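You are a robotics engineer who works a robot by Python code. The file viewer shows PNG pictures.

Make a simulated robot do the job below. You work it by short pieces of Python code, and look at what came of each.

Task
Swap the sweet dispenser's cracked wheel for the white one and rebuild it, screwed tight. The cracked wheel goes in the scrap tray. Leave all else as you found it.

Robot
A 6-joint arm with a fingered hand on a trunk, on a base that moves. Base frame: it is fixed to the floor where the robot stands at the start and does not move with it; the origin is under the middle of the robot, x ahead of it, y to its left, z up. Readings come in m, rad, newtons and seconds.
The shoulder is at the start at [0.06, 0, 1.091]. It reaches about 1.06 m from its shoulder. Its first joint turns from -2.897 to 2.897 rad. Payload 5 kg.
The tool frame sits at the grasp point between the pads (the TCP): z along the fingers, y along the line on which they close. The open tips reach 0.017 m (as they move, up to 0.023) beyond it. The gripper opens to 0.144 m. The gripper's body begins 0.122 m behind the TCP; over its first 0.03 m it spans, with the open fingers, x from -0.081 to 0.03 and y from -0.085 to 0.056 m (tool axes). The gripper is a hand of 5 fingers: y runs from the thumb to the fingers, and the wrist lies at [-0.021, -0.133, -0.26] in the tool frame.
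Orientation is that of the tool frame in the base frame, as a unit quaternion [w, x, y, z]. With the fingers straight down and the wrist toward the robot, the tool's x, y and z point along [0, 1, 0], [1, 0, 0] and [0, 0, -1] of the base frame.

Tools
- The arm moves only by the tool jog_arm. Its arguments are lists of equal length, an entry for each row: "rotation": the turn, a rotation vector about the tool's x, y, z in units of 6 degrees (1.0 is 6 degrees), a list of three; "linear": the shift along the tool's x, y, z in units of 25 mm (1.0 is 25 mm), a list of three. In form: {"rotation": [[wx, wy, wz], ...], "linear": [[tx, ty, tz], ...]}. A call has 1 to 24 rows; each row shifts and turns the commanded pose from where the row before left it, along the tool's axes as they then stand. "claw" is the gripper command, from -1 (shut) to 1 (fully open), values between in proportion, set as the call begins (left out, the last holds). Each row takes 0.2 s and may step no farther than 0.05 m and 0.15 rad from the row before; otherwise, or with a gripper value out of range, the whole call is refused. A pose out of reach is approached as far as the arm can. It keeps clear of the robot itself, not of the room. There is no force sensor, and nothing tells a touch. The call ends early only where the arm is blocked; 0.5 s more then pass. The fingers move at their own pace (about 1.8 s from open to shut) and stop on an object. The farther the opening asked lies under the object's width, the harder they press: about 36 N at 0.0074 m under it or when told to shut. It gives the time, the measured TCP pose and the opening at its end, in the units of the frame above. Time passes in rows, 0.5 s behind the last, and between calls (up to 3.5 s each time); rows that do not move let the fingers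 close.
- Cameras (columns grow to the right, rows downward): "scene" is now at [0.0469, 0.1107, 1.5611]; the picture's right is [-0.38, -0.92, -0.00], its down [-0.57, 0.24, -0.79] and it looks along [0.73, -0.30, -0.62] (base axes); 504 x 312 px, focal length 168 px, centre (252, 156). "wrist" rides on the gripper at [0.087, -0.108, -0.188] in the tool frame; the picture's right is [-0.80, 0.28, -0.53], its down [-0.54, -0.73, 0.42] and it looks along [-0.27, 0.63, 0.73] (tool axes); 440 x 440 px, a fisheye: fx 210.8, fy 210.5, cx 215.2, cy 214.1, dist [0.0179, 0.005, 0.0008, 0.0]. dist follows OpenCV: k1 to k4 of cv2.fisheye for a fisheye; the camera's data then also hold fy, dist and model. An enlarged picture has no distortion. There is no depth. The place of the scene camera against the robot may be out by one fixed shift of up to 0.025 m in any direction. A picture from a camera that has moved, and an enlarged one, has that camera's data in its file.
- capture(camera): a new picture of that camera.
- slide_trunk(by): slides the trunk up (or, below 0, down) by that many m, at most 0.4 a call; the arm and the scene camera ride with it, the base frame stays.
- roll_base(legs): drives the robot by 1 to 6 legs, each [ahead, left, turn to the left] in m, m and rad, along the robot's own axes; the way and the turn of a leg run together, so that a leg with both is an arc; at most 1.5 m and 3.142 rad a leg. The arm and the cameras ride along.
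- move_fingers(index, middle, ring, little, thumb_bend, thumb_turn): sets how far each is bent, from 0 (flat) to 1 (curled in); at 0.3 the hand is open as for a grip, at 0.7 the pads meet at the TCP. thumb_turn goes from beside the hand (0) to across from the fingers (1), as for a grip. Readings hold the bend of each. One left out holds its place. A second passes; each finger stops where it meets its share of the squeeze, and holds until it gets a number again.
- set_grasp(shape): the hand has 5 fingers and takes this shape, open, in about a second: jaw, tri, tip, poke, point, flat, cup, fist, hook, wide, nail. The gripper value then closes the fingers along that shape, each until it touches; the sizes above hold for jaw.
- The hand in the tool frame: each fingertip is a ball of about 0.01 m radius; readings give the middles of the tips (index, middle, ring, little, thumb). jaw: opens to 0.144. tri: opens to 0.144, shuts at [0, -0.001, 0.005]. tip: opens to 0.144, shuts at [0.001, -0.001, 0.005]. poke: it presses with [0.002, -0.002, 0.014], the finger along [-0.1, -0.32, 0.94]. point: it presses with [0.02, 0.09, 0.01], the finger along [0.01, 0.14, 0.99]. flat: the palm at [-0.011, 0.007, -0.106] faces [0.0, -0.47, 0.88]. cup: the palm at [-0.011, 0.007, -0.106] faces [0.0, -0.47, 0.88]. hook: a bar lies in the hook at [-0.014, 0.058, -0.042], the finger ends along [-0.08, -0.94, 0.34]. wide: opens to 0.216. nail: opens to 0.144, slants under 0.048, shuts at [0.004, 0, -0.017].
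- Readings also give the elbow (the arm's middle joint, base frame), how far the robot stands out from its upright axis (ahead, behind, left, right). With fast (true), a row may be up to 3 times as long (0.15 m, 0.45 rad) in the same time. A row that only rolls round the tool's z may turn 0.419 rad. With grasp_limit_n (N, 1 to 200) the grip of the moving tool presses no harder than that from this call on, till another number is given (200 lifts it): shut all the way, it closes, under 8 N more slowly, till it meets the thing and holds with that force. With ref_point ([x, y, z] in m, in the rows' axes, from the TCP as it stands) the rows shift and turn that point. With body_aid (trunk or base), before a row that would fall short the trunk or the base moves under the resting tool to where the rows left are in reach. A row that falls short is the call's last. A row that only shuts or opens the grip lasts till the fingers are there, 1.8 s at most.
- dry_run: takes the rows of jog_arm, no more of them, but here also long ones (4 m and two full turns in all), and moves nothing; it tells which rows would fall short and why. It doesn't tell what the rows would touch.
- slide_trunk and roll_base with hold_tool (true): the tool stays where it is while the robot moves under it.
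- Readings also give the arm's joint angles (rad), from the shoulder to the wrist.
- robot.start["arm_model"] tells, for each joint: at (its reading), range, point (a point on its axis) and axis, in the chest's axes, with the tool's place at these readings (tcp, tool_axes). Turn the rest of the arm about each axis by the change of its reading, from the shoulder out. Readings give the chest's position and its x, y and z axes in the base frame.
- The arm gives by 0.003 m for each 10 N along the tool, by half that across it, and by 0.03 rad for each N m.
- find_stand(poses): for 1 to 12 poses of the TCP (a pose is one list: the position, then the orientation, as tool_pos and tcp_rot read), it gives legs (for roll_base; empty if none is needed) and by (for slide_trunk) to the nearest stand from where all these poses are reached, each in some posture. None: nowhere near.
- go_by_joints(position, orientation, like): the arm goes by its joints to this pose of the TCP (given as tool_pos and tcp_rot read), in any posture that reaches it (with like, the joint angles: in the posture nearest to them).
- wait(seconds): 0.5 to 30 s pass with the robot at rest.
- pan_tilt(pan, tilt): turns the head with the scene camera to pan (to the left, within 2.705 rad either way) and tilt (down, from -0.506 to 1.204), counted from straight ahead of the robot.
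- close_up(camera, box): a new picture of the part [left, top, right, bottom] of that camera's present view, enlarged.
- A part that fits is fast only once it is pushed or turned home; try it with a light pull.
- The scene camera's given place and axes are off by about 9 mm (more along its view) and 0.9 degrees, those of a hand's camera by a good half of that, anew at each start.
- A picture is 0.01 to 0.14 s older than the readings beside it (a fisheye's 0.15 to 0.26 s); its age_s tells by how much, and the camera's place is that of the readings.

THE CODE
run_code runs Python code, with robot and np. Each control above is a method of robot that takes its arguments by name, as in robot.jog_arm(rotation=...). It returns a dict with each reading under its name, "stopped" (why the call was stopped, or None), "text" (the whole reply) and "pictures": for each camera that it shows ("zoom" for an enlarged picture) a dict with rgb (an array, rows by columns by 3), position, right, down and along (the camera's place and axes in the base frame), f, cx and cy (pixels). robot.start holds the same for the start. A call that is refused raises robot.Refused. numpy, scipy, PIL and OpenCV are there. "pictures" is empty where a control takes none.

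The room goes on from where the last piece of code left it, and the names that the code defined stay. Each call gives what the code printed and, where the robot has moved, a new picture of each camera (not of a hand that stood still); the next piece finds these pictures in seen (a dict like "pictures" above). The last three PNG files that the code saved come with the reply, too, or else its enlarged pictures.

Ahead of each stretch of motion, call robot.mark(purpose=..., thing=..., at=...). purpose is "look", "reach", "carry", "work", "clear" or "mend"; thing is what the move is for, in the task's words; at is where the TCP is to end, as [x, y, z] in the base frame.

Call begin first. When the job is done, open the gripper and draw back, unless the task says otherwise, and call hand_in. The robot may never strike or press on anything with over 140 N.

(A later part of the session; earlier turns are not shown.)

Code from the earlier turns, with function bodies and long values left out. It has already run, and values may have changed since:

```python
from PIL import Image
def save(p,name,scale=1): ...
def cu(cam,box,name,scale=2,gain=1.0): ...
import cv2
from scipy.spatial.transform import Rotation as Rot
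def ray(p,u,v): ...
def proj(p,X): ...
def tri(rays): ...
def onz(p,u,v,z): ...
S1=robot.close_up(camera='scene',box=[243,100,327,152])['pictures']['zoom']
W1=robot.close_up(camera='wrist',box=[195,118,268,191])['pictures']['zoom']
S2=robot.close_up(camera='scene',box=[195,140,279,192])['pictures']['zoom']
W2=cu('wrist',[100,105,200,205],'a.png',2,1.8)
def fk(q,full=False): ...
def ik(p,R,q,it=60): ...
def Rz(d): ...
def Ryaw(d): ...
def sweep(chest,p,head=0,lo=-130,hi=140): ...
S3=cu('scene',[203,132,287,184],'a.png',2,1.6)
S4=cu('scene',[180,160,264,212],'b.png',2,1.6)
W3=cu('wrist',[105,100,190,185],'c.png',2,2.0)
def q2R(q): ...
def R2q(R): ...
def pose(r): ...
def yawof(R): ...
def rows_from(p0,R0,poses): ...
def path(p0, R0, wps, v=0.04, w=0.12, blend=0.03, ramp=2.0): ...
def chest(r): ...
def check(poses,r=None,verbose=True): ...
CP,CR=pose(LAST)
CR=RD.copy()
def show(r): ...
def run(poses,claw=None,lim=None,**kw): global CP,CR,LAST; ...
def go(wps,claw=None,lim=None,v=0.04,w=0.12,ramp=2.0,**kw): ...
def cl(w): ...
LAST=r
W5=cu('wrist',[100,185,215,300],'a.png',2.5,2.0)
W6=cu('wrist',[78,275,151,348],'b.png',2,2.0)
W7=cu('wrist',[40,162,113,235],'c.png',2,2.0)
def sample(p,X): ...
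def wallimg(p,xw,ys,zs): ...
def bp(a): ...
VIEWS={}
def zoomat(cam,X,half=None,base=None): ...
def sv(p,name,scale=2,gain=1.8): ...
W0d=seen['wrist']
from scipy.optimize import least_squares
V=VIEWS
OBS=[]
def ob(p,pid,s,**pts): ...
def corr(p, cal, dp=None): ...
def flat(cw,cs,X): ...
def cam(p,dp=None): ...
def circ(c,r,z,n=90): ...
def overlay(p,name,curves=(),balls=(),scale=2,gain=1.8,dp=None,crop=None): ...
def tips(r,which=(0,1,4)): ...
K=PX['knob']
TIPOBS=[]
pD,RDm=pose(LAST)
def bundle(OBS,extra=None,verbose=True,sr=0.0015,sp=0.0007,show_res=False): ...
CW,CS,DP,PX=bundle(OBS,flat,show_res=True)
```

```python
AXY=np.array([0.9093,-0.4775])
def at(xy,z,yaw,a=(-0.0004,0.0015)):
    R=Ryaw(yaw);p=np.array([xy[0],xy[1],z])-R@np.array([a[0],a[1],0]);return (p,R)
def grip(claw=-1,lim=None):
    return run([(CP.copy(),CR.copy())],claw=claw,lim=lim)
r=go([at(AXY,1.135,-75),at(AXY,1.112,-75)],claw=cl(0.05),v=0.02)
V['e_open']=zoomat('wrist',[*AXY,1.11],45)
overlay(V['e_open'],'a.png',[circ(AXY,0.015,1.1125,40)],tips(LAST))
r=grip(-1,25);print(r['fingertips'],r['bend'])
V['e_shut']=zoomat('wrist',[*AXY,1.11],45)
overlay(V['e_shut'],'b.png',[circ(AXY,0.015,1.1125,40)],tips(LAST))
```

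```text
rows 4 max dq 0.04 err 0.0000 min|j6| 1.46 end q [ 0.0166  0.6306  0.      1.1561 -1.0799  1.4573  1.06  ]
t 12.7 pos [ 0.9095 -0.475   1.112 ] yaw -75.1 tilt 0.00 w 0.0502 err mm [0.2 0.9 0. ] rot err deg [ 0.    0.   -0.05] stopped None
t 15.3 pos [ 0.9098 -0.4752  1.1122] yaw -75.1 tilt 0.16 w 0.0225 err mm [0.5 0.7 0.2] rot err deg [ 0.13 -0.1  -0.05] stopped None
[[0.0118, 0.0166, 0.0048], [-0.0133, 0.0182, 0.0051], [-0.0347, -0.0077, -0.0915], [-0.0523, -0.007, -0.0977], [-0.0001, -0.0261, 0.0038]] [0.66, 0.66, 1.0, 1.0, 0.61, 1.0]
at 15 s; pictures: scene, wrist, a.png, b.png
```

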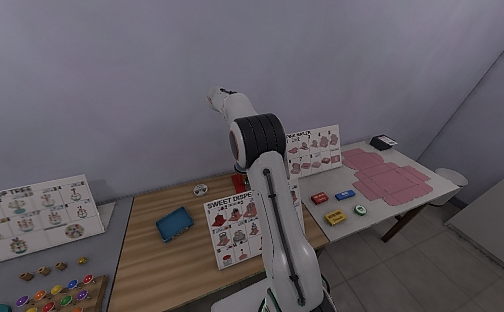

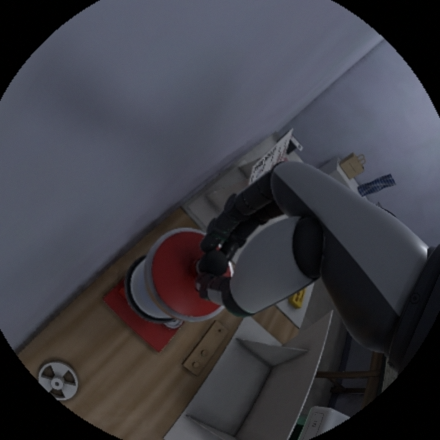

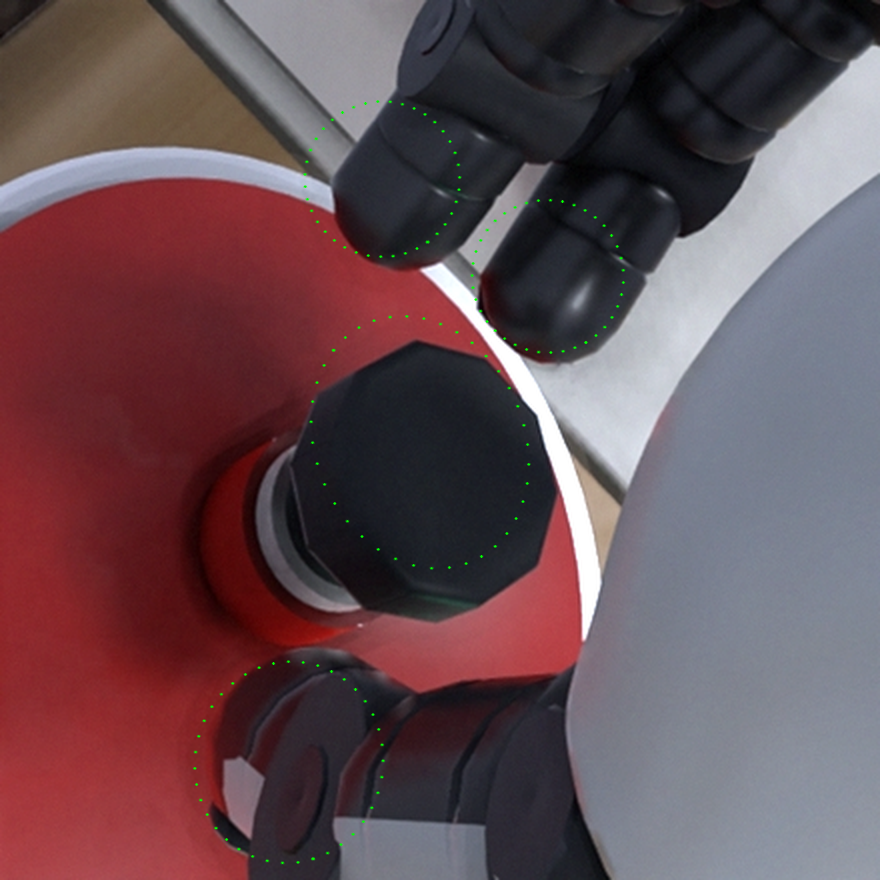

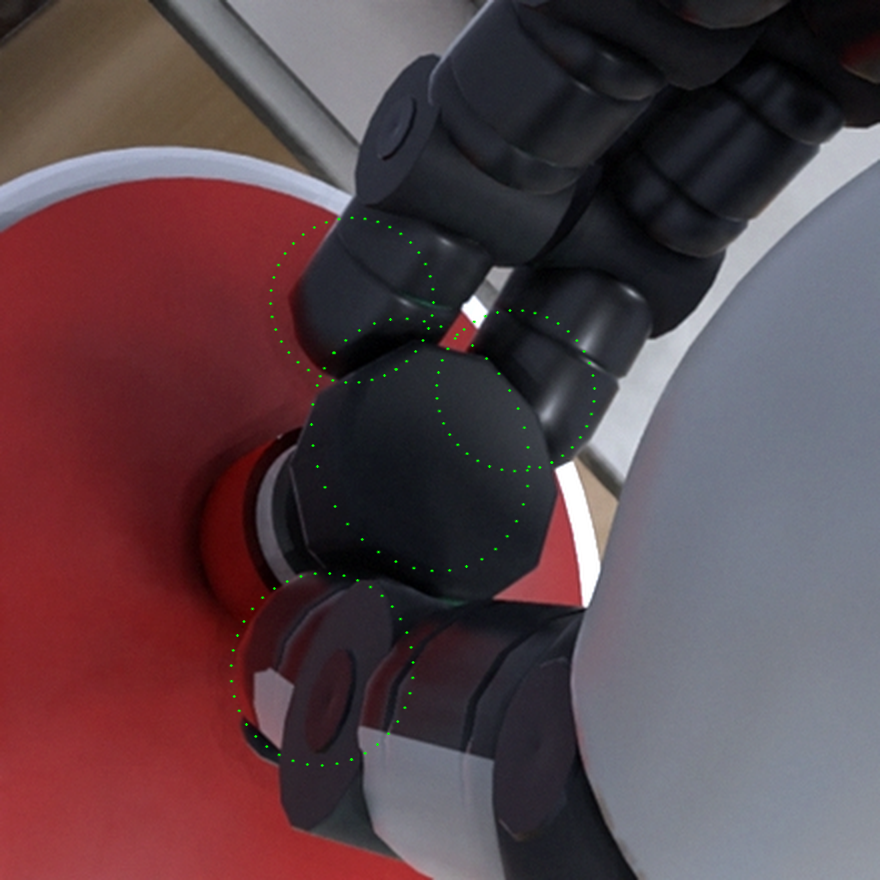

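```python
for k in ('c_top','d_top','e_open','e_shut'):
    p=V[k];pm,Rm=p['meas']
    print(k,Rm.T@(p['position']-pm),Rm.T@p['right'],Rm.T@p['along'],p['f'],p['cx'],p['cy'])
print(CW)
overlay(V['d_top'],'a.png',[circ(AXY,0.015,1.1125,40)],[(t[1],0.0087) for t in TIPOBS])
sv(V['e_shut'],'b.png',2.5,3.0)
```

```text
c_top [ 0.0862 -0.1086 -0.1868] [-0.7968  0.2843 -0.5332] [-0.2664  0.6268  0.7323] 1103.3 387.0 197.9
d_top [ 0.0886 -0.1069 -0.1869] [-0.7958  0.2856 -0.534 ] [-0.2654  0.6282  0.7314] 734.1 311.1 3.8
e_open [ 0.0865 -0.1076 -0.1863] [-0.7988  0.2832 -0.5307] [-0.2651  0.6262  0.7331] 957.3 215.8 9.6
e_shut [ 0.0867 -0.1079 -0.186 ] [-0.798   0.2828 -0.5321] [-0.2659  0.6271  0.7321] 957.3 215.8 9.6
[ 0.005  -0.0023  0.0026  0.0039 -0.0078 -0.0008]
at 15 s; pictures: a.png, b.png
```

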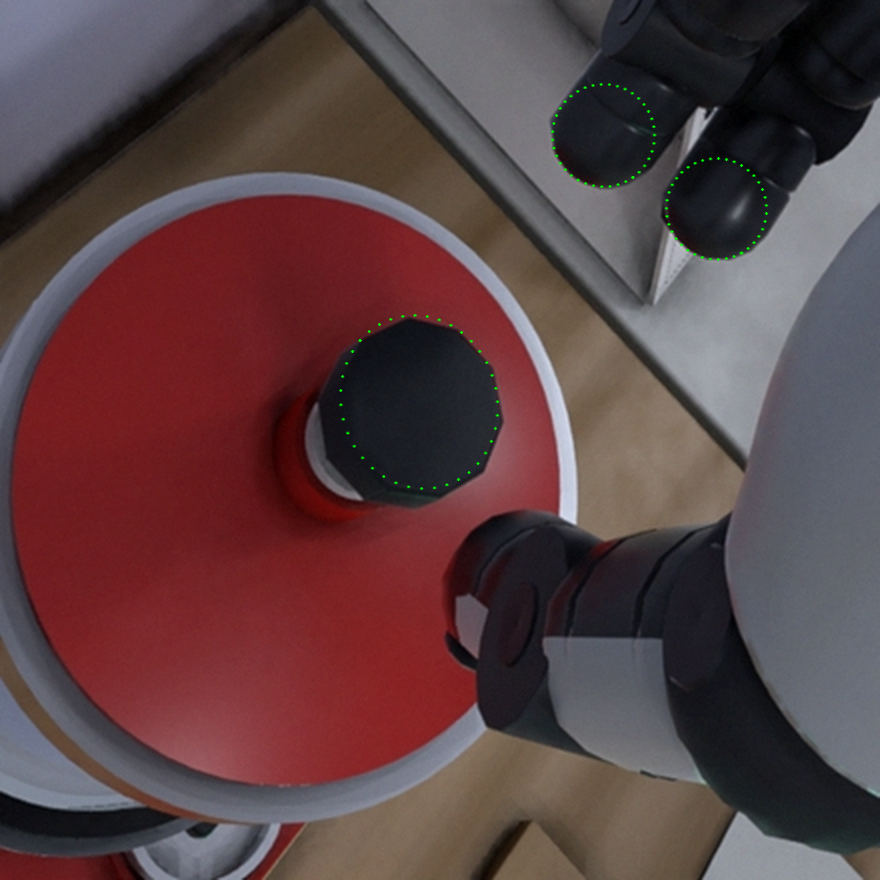

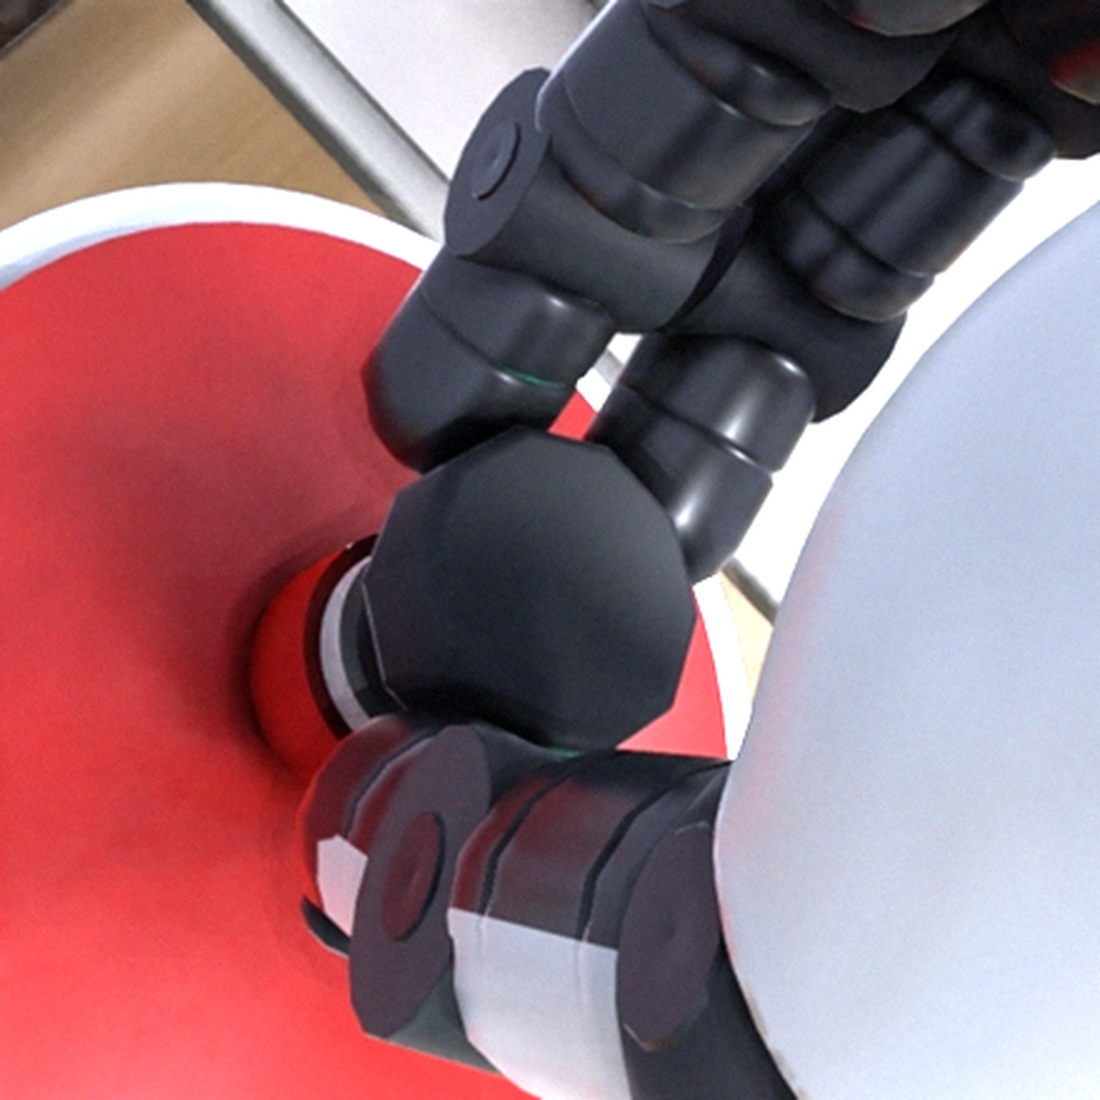

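```python
def warp_to(src,dst):
    H,W=np.asarray(dst['rgb']).shape[:2]
    u,v=np.meshgrid(np.arange(W)+.5,np.arange(H)+.5)
    d=np.outer(((u-dst['cx'])/dst['f']).ravel(),dst['right'])+np.outer(((v-dst['cy'])/dst['f']).ravel(),dst['down'])+dst['along']
    uv=proj(src,np.array(src['position'])+d).astype(np.float32)-.5
    return cv2.remap(np.asarray(src['rgb']),uv[:,0].reshape(H,W),uv[:,1].reshape(H,W),cv2.INTER_LINEAR)
a=warp_to(V['d_base'],V['d_top']).astype(np.float32).mean(2);b=np.asarray(V['d_top']['rgb']).astype(np.float32).mean(2)
print(cv2.phaseCorrelate(a[260:430,10:250],b[260:430,10:250]))
W0e=seen['wrist'];print(W0e['age_s'],V['d_top']['age_s'],V['d_base']['age_s'],W0e['position'],V['e_shut']['position'])
V['e_base']=zoomat('wrist',[0.84,-0.42,0.81],52,W0e);sv(V['e_base'],'a.png')
V['e_wheel']=zoomat('wrist',[0.928,-0.191,0.83],30,W0e);sv(V['e_wheel'],'b.png')
V['e_block']=zoomat('wrist',[0.68,-0.46,0.82],42,W0e);sv(V['e_block'],'c.png',2,2.5)
```

```text
((-0.1428257953252512, -0.3021880584884258), 0.9930364446286802)
0.243 0.235 0.235 [ 0.9654 -0.349   1.2986] [ 0.9654 -0.349   1.2986]
at 15 s; pictures: a.png, b.png, c.png
```

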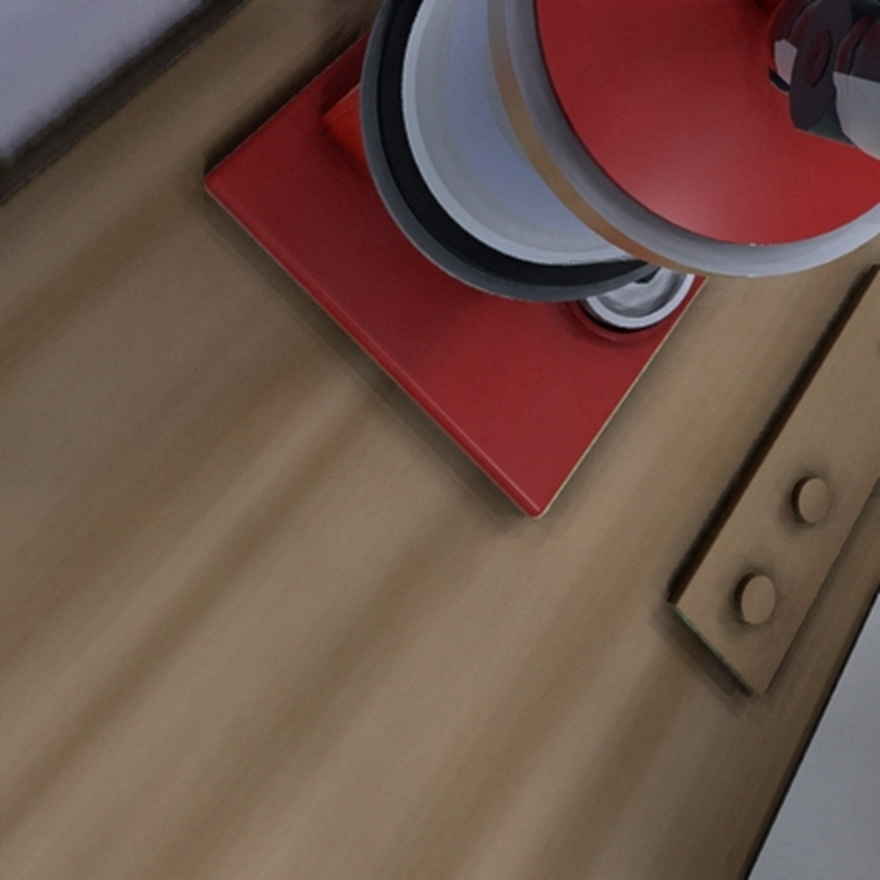

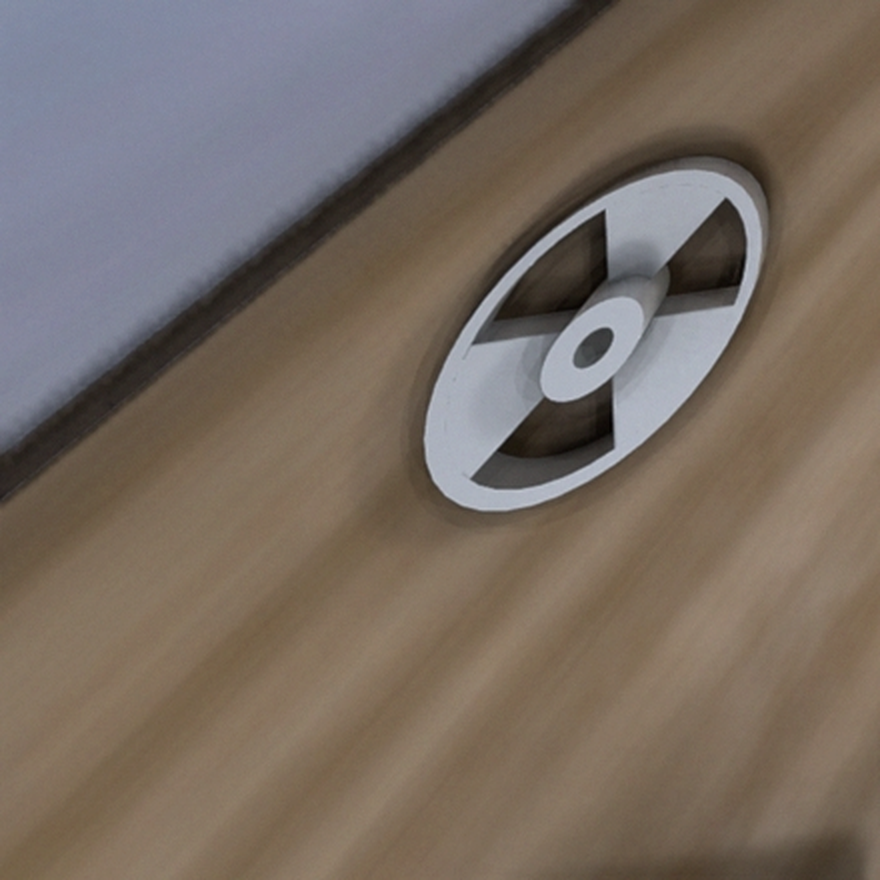

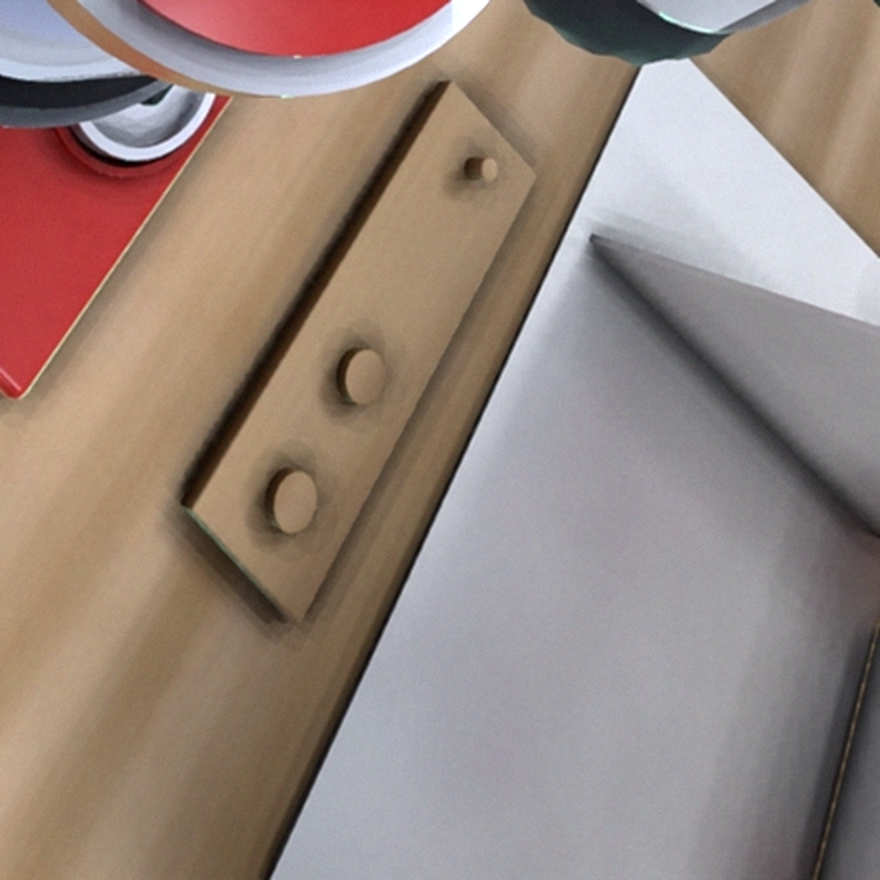

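```python
def go(wps,claw=None,lim=None,v=0.04,w=0.13,ramp=2.0,hold=1,**kw):
    pp=path(CP,CR,wps,v=v,w=w,ramp=ramp)
    pp=pp+[pp[-1]]*hold
    mx,me,m6,_=check(pp)
    assert me<1e-3 and mx<0.6,'path'
    return run(pp,claw,lim,**kw)
A=(-0.0008,-0.002)
AXY=(CP+CR@np.array([*A,0]))[:2];print(AXY)
def arc(xy,z0,z1,y0,y1,a,step=7):
    n=max(1,int(np.ceil(abs(y1-y0)/step)))
    return [at(xy,z0+(z1-z0)*i/n,y0+(y1-y0)*i/n,a) for i in range(1,n+1)]
robot.mark(purpose='work',thing="unscrew the dispenser's top knob",at=[*AXY,1.112])
r=go(arc(AXY,1.112,1.1122,-75,-55,A),w=0.09);print(r['fingertips'])
W0f=robot.capture(camera='wrist')['pictures']['wrist']
V['f_top']=zoomat('wrist',[*AXY,1.11],45,W0f);sv(V['f_top'],'a.png',2,2.5)
V['f_base']=zoomat('wrist',[0.84,-0.42,0.81],52,W0f)
overlay(V['f_base'],'b.png',[np.array([PX[k] for k in('bBL','bFL','c1','c4','p1','p2')])])
```

```text
[ 0.908  -0.4742]
rows 6 max dq 0.09 err 0.0000 min|j6| 1.11 end q [ 0.0597  0.5102  0.      1.3422 -0.9183  1.1103  0.8795]
t 16.7 pos [ 0.9096 -0.4754  1.1131] yaw -55.1 tilt 0.46 w 0.0222 err mm [-0.2  0.   0.9] rot err deg [-0.14  0.44 -0.09] stopped None
[[0.0118, 0.0166, 0.0048], [-0.0127, 0.0168, 0.005], [-0.0367, -0.0064, -0.0931], [-0.0519, -0.0073, -0.1002], [0.0011, -0.0272, 0.004]]
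at 17 s; pictures: scene, wrist, a.png, b.png
```

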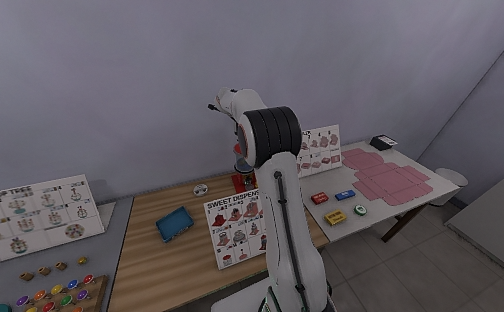

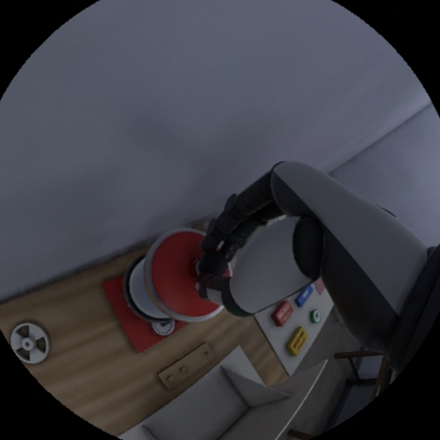

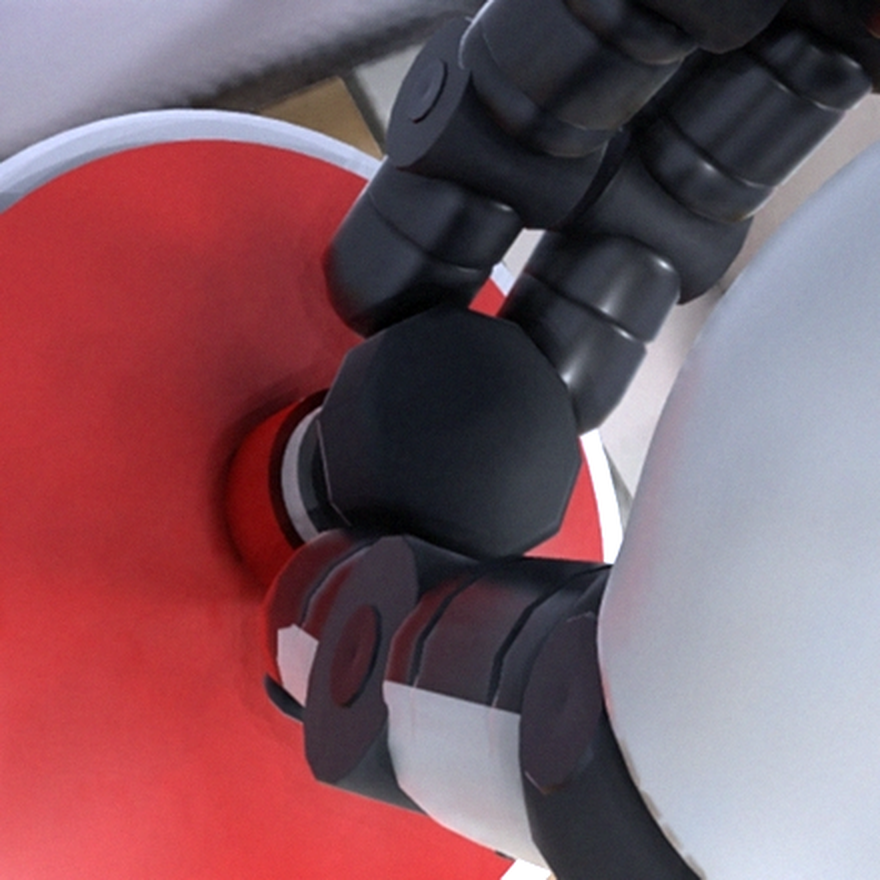

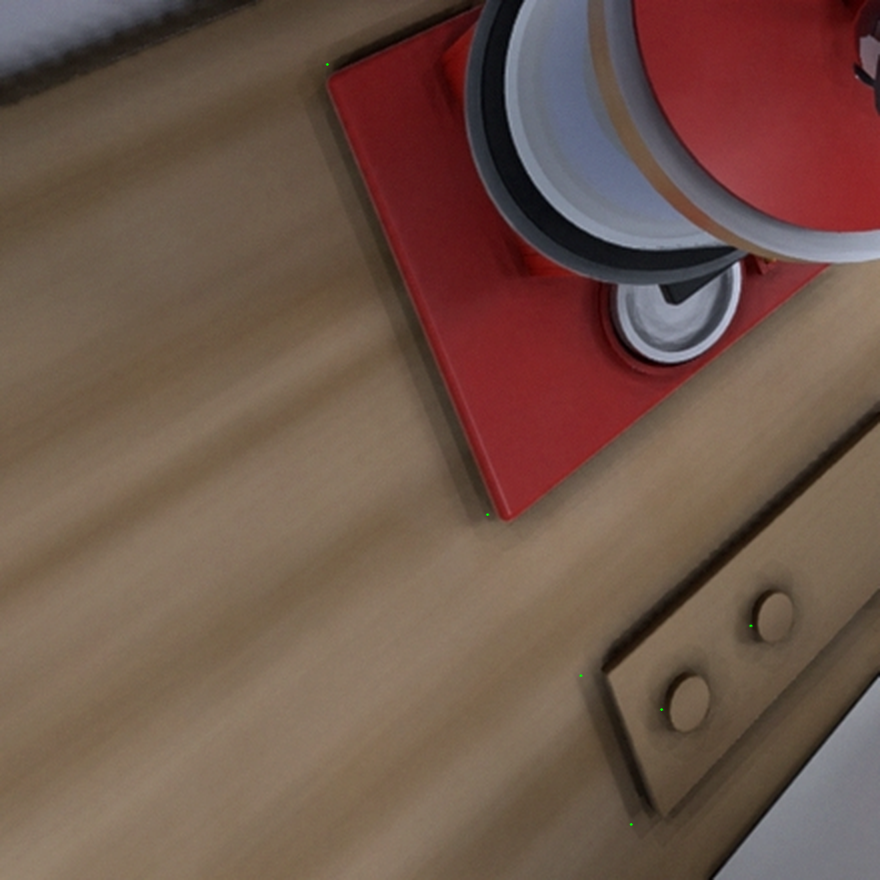

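```python
ob(V['e_base'],'We',2,bBL=(204,183),bFL=(540,517))
ob(V['e_wheel'],'We',2,hub=(594,348))
ob(V['e_block'],'We',2,c1=(190,508),c2=(452,81),c3=(536,174),c4=(301,621),p1=(295,500),p2=(365,377),p3=(489,168),rib=(593,236))
ob(V['e_shut'],'We',2,knob=(440,463))
ob(V['f_base'],'Wf',2,bBL=(328,75),bFL=(507,521),c1=(608,675),c4=(664,818),p1=(690,703),p2=(775,617))
V['f_wheel']=zoomat('wrist',[0.928,-0.191,0.83],26,W0f);overlay(V['f_wheel'],'a.png',[np.array([PX['hub']])])
V['f_block']=zoomat('wrist',[0.68,-0.48,0.82],42,W0f);overlay(V['f_block'],'b.png',[np.array([PX[k] for k in('c1','c2','c3','c4','p1','p2','p3','rib')])],gain=2.5)
overlay(V['e_block'],'c.png',[np.array([PX[k] for k in('c1','c2','c3','c4','p1','p2','p3','rib')])],gain=2.5)
```

```text
at 17 s; pictures: a.png, b.png, c.png
```

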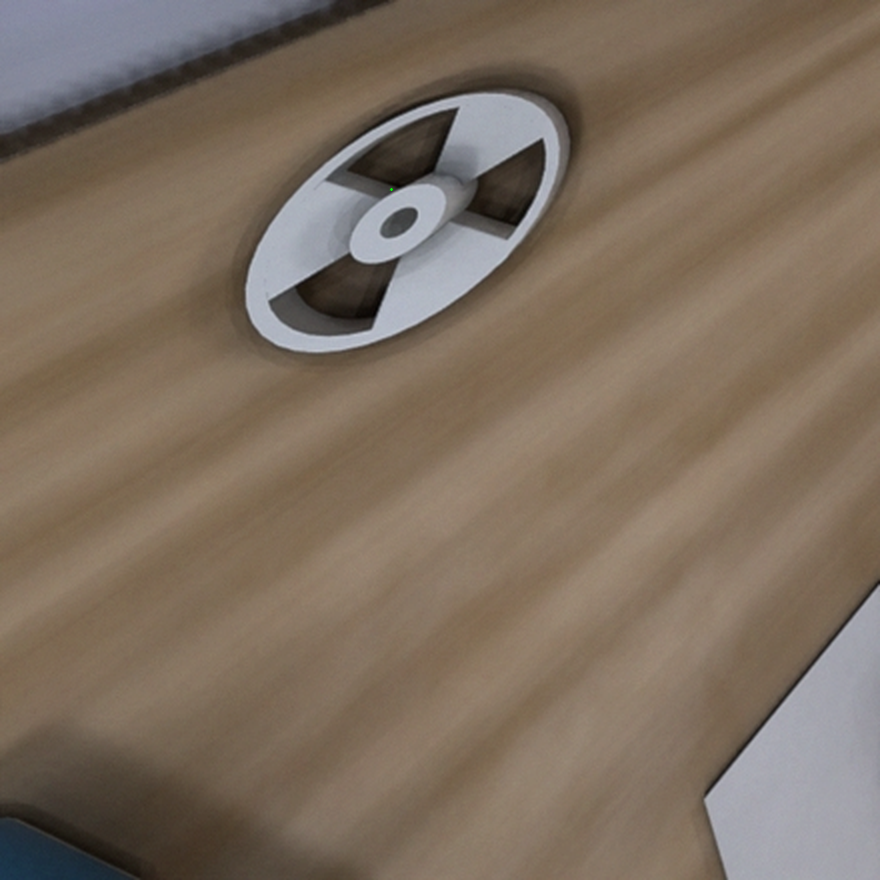

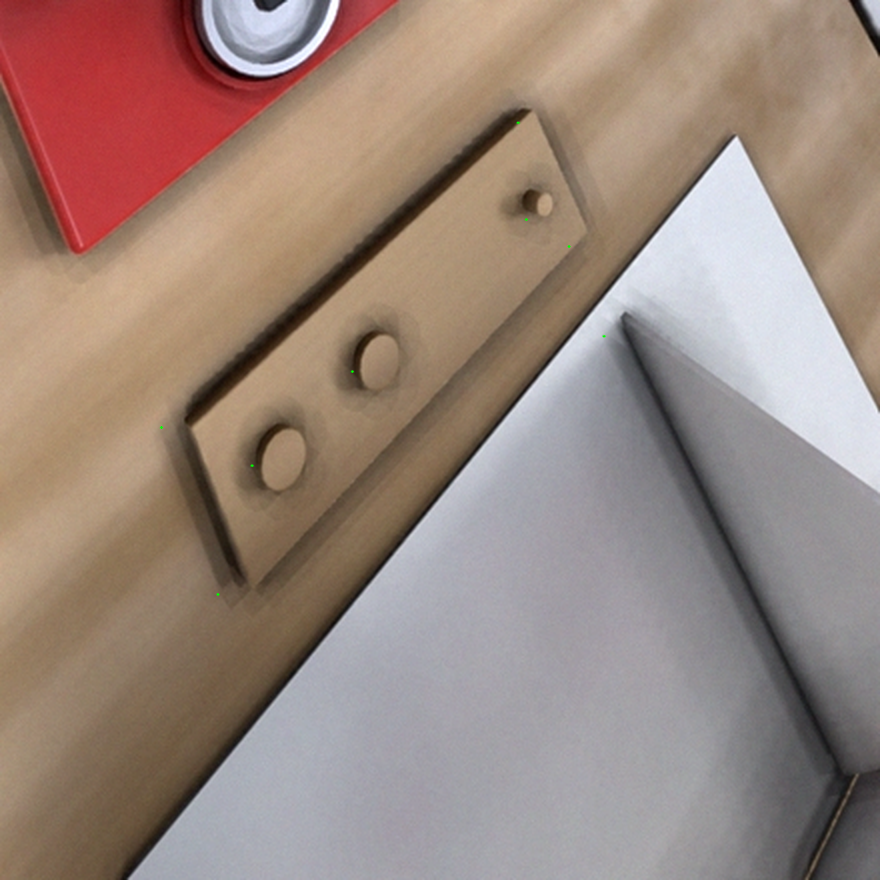

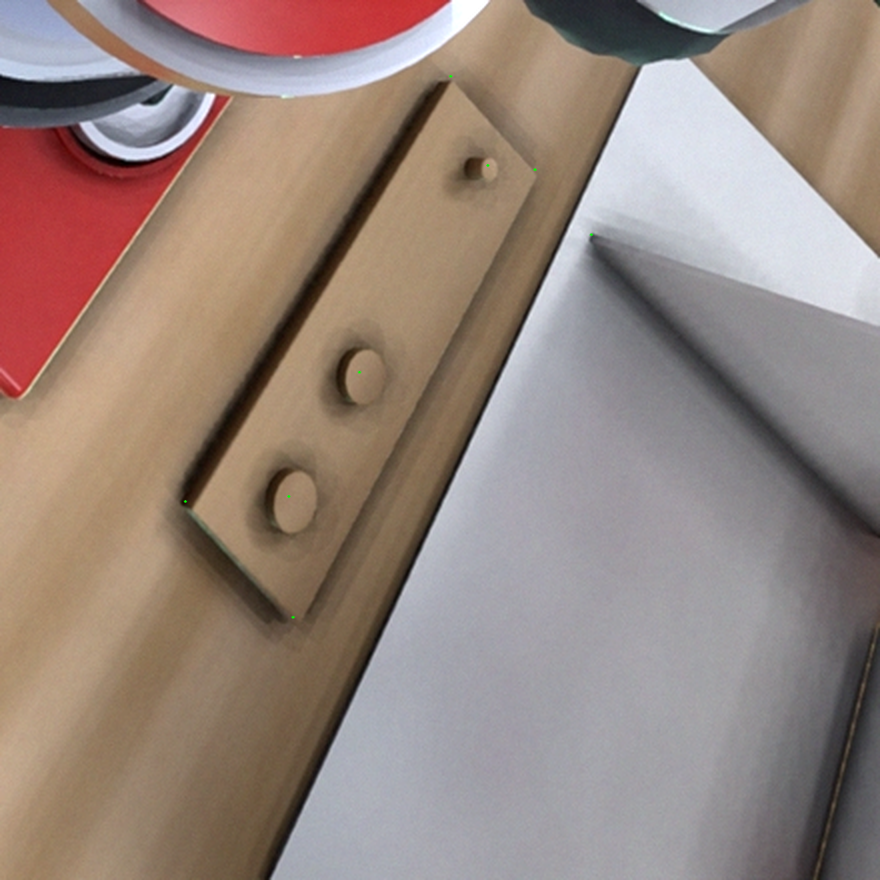

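```python
OBS[:]=[o for o in OBS if o[1]!='Wf']
r=robot.wait(seconds=0.5);LAST=r;show(r)
W0g=robot.capture(camera='wrist')['pictures']['wrist']
V['g_base']=zoomat('wrist',[0.84,-0.42,0.81],52,W0g)
overlay(V['g_base'],'a.png',[np.array([PX[k] for k in('bBL','bFL','c1','c4','p1','p2')])])
V['g_wheel']=zoomat('wrist',[0.928,-0.191,0.83],26,W0g);overlay(V['g_wheel'],'b.png',[np.array([PX['hub']])])
V['g_block']=zoomat('wrist',[0.68,-0.48,0.82],42,W0g);overlay(V['g_block'],'c.png',[np.array([PX[k] for k in('c1','c2','c3','c4','p1','p2','p3','rib')])],gain=2.5)
```

```text
t 17.2 pos [ 0.9095 -0.4754  1.1131] yaw -55.1 tilt 0.23 w 0.0222 err mm [-0.3  0.   0.9] rot err deg [-0.07  0.22 -0.09] stopped None
at 17 s; pictures: scene, wrist, a.png, b.png, c.png
```

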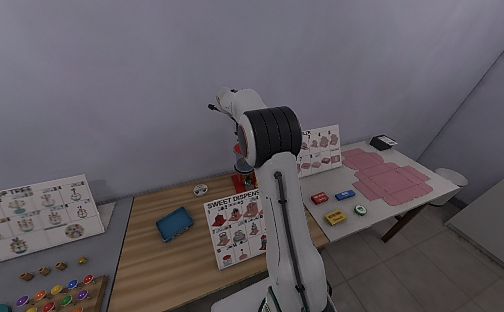

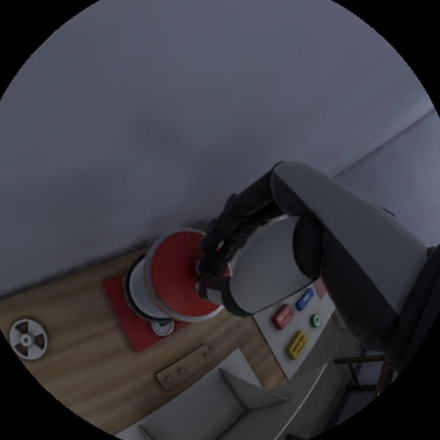

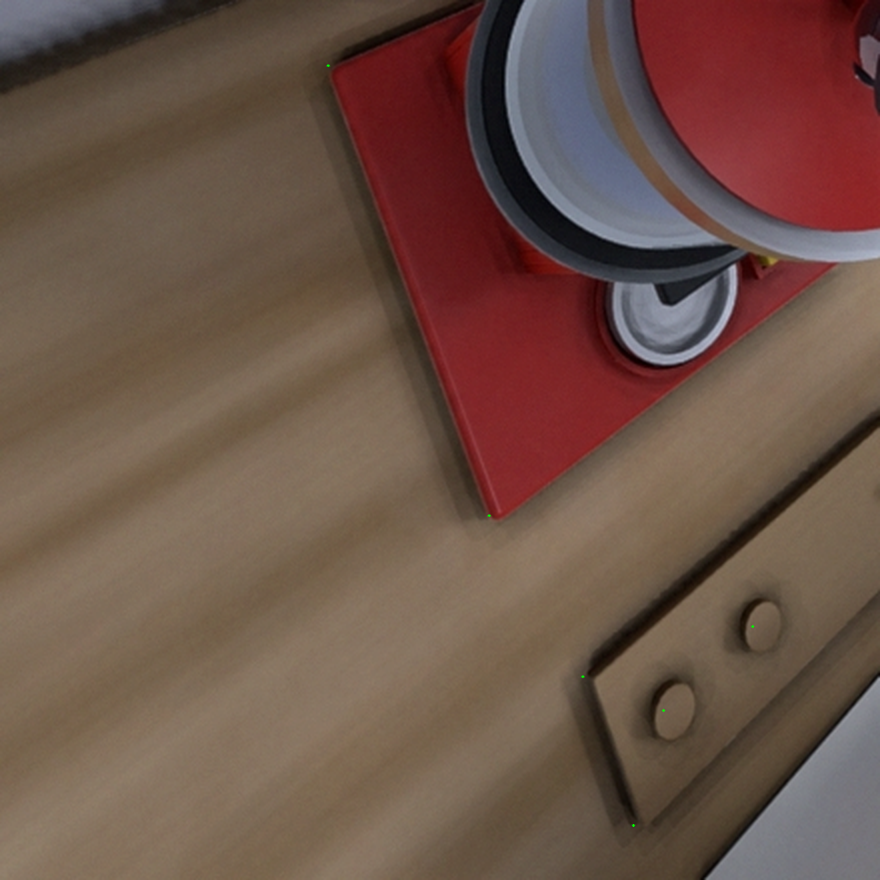

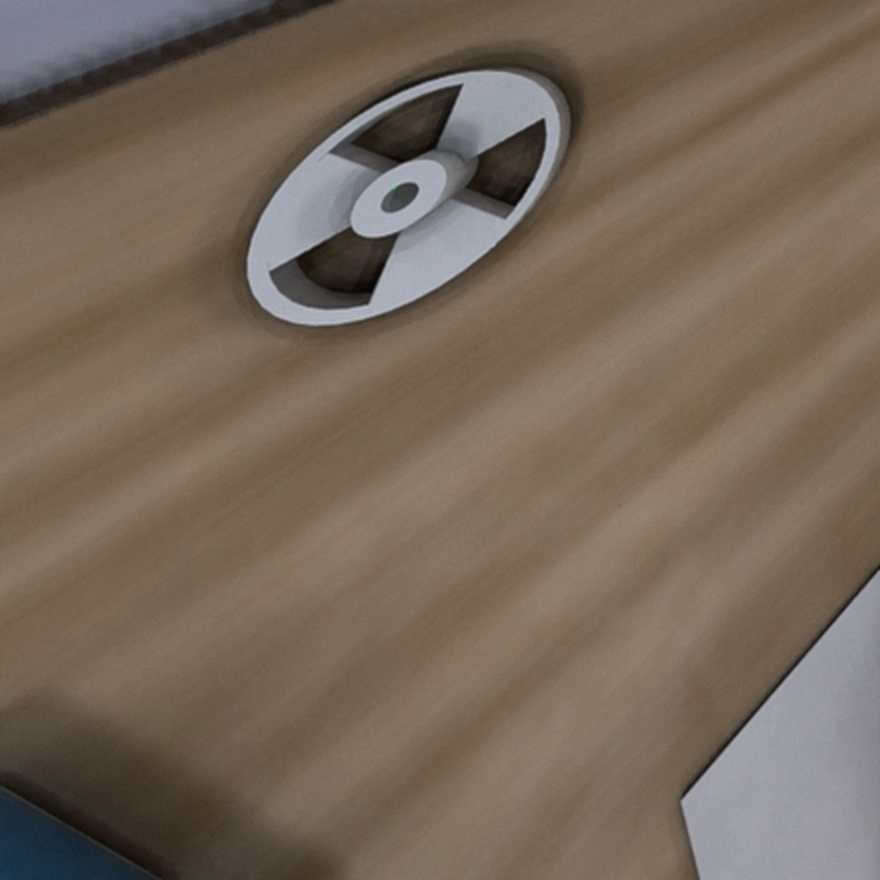

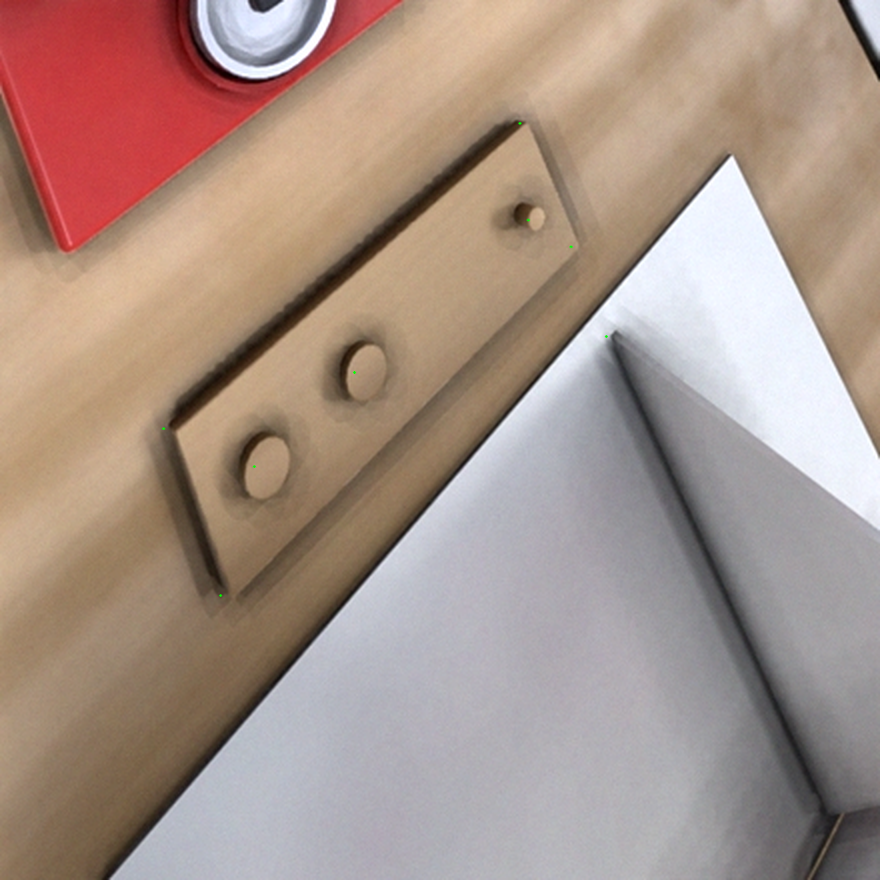

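```python
ob(V['g_base'],'Wg',2,bBL=(332,70),bFL=(498,519))
ob(V['g_wheel'],'Wg',2,hub=(399,197))
ob(V['g_block'],'Wg',2,c1=(175,431),c2=(526,122),c3=(578,245),c4=(234,597),p1=(267,467),p2=(367,372),p3=(537,218),rib=(613,333))
def settle():
    global LAST
    LAST=robot.wait(seconds=0.5)
    return robot.capture(camera='wrist')['pictures']['wrist']
r=go(arc(AXY,1.1122,1.113,-55,45,A),w=0.14,hold=0);print(r['fingertips'],r['joint angles'])
W0h=settle()
V['h_top']=zoomat('wrist',[*AXY,1.11],45,W0h);sv(V['h_top'],'a.png',2,2.5)
V['h_base']=zoomat('wrist',[0.80,-0.47,0.81],60,W0h)
overlay(V['h_base'],'b.png',[np.array([PX[k] for k in PX])])
V['h_scene']=zoomat('scene',[0.908,-0.483,1.12]);sv(V['h_scene'],'c.png')
```

```text
rows 14 max dq 0.28 err 0.0000 min|j6| 0.70 end q [ 0.3667  0.7023  0.      1.0386  0.2383  1.4014 -1.7349]
t 20.4 pos [ 0.9087 -0.4717  1.1136] yaw 44.8 tilt 0.23 w 0.0212 err mm [-0.2  0.5  0.6] rot err deg [-0.09 -0.21 -0.18] stopped None
[[0.0118, 0.0166, 0.0048], [-0.0121, 0.0174, 0.005], [-0.0367, -0.0064, -0.0931], [-0.0519, -0.0073, -0.1002], [0.0002, -0.0254, 0.0039]] [0.363, 0.696, 0.0, 1.045, 0.243, 1.389, -1.728]
at 21 s; pictures: scene, wrist, a.png, b.png, c.png
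```

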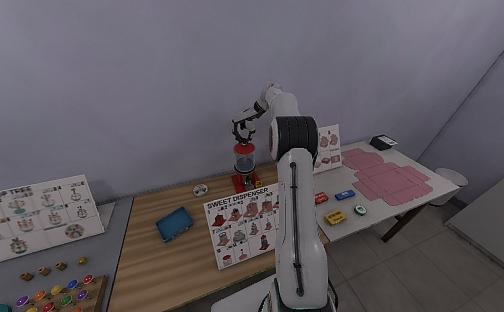

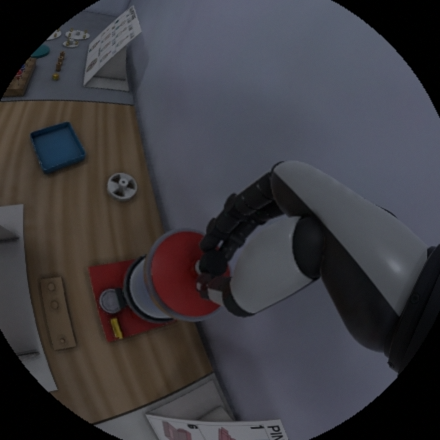

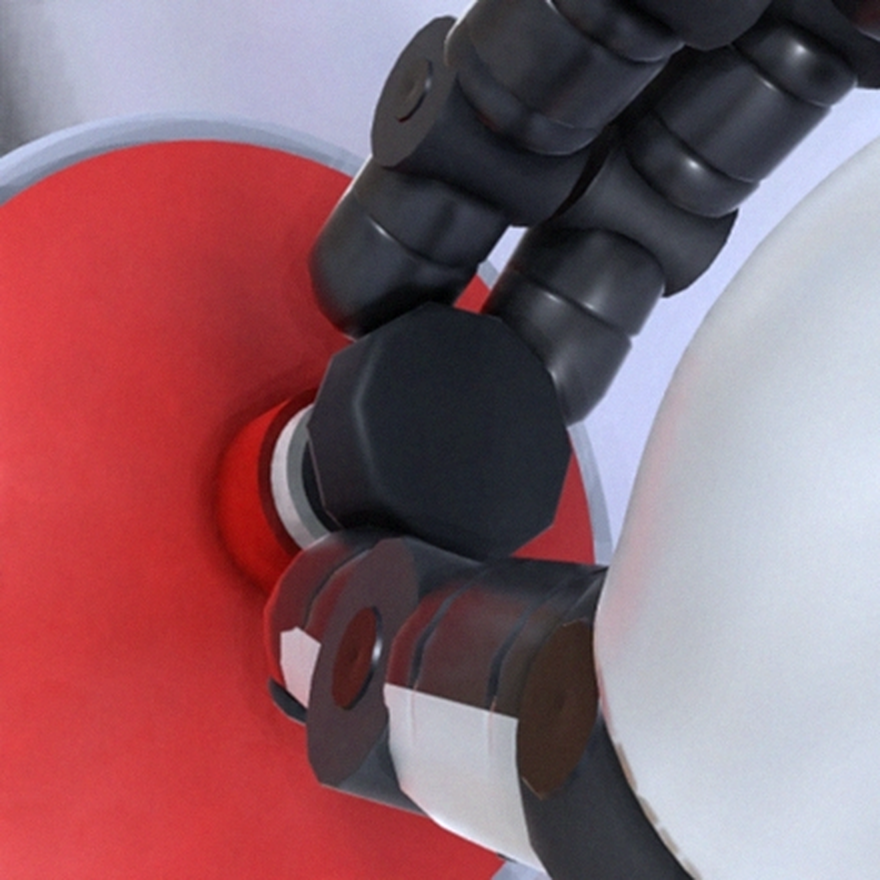

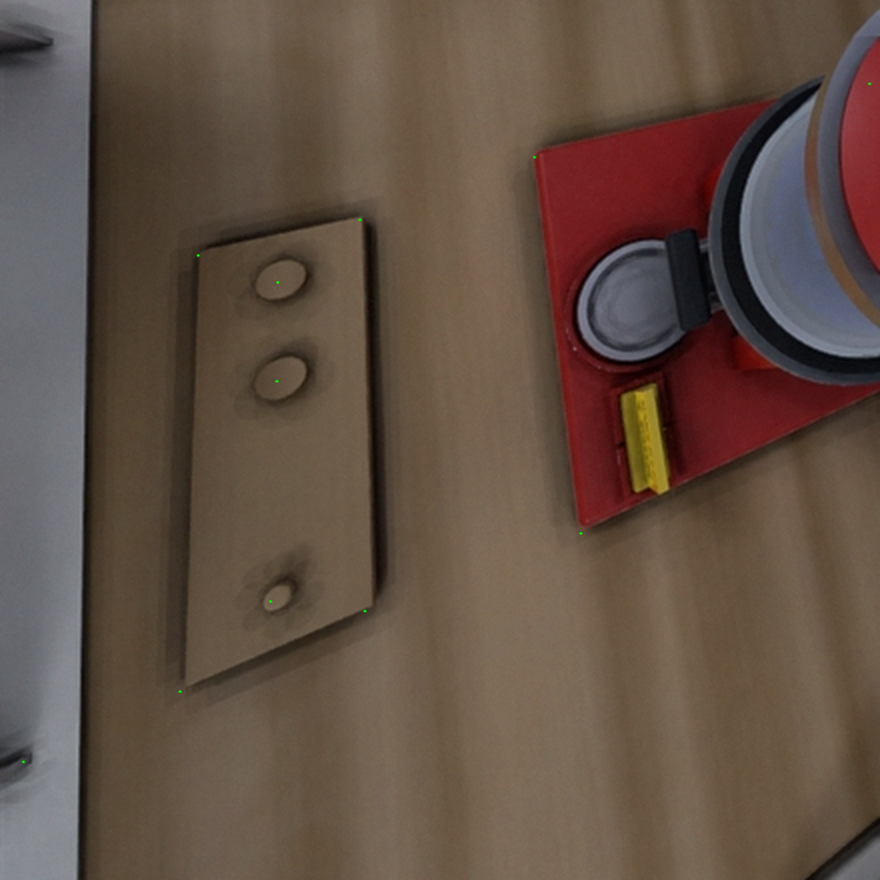

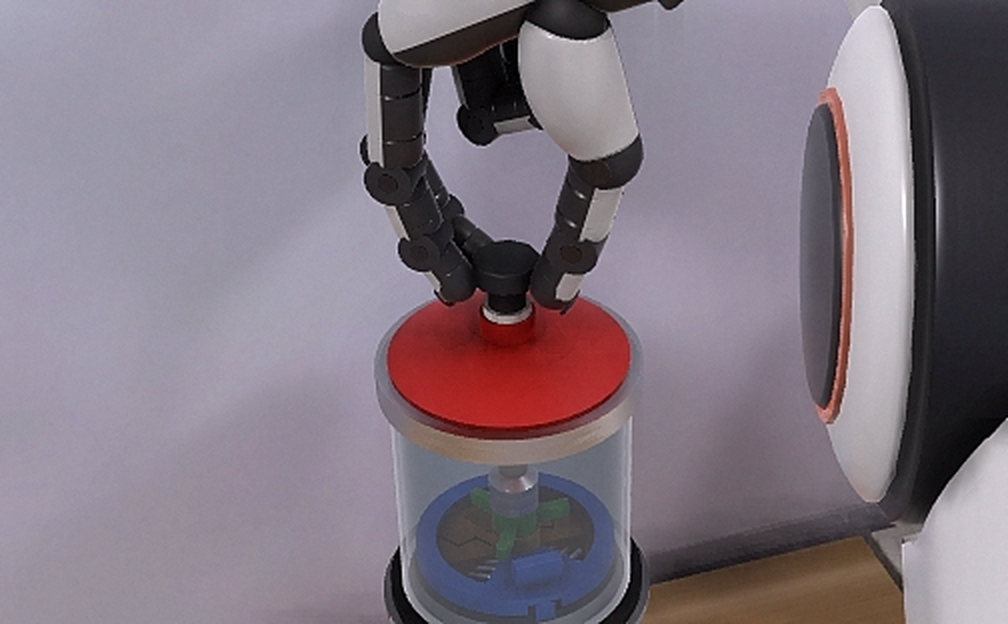

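```python
ob(V['h_base'],'Wh',2,bFL=(536,151),bFR=(583,529),c1=(362,217),c2=(373,605),c3=(186,685),c4=(199,251),p1=(281,279),p2=(281,378),p3=(277,598),rib=(31,757))
V['h_wheel']=zoomat('wrist',[0.928,-0.191,0.83],30,W0h);overlay(V['h_wheel'],'a.png',[np.array([PX['hub']])])
V['h_tray']=zoomat('wrist',[0.75,-0.04,0.82],40,W0h);sv(V['h_tray'],'b.png')
sv({'rgb':np.asarray(V['h_scene']['rgb'])[90:190,190:320]},'c.png',8,2.5)
```

```text
at 21 s; pictures: a.png, b.png, c.png
```

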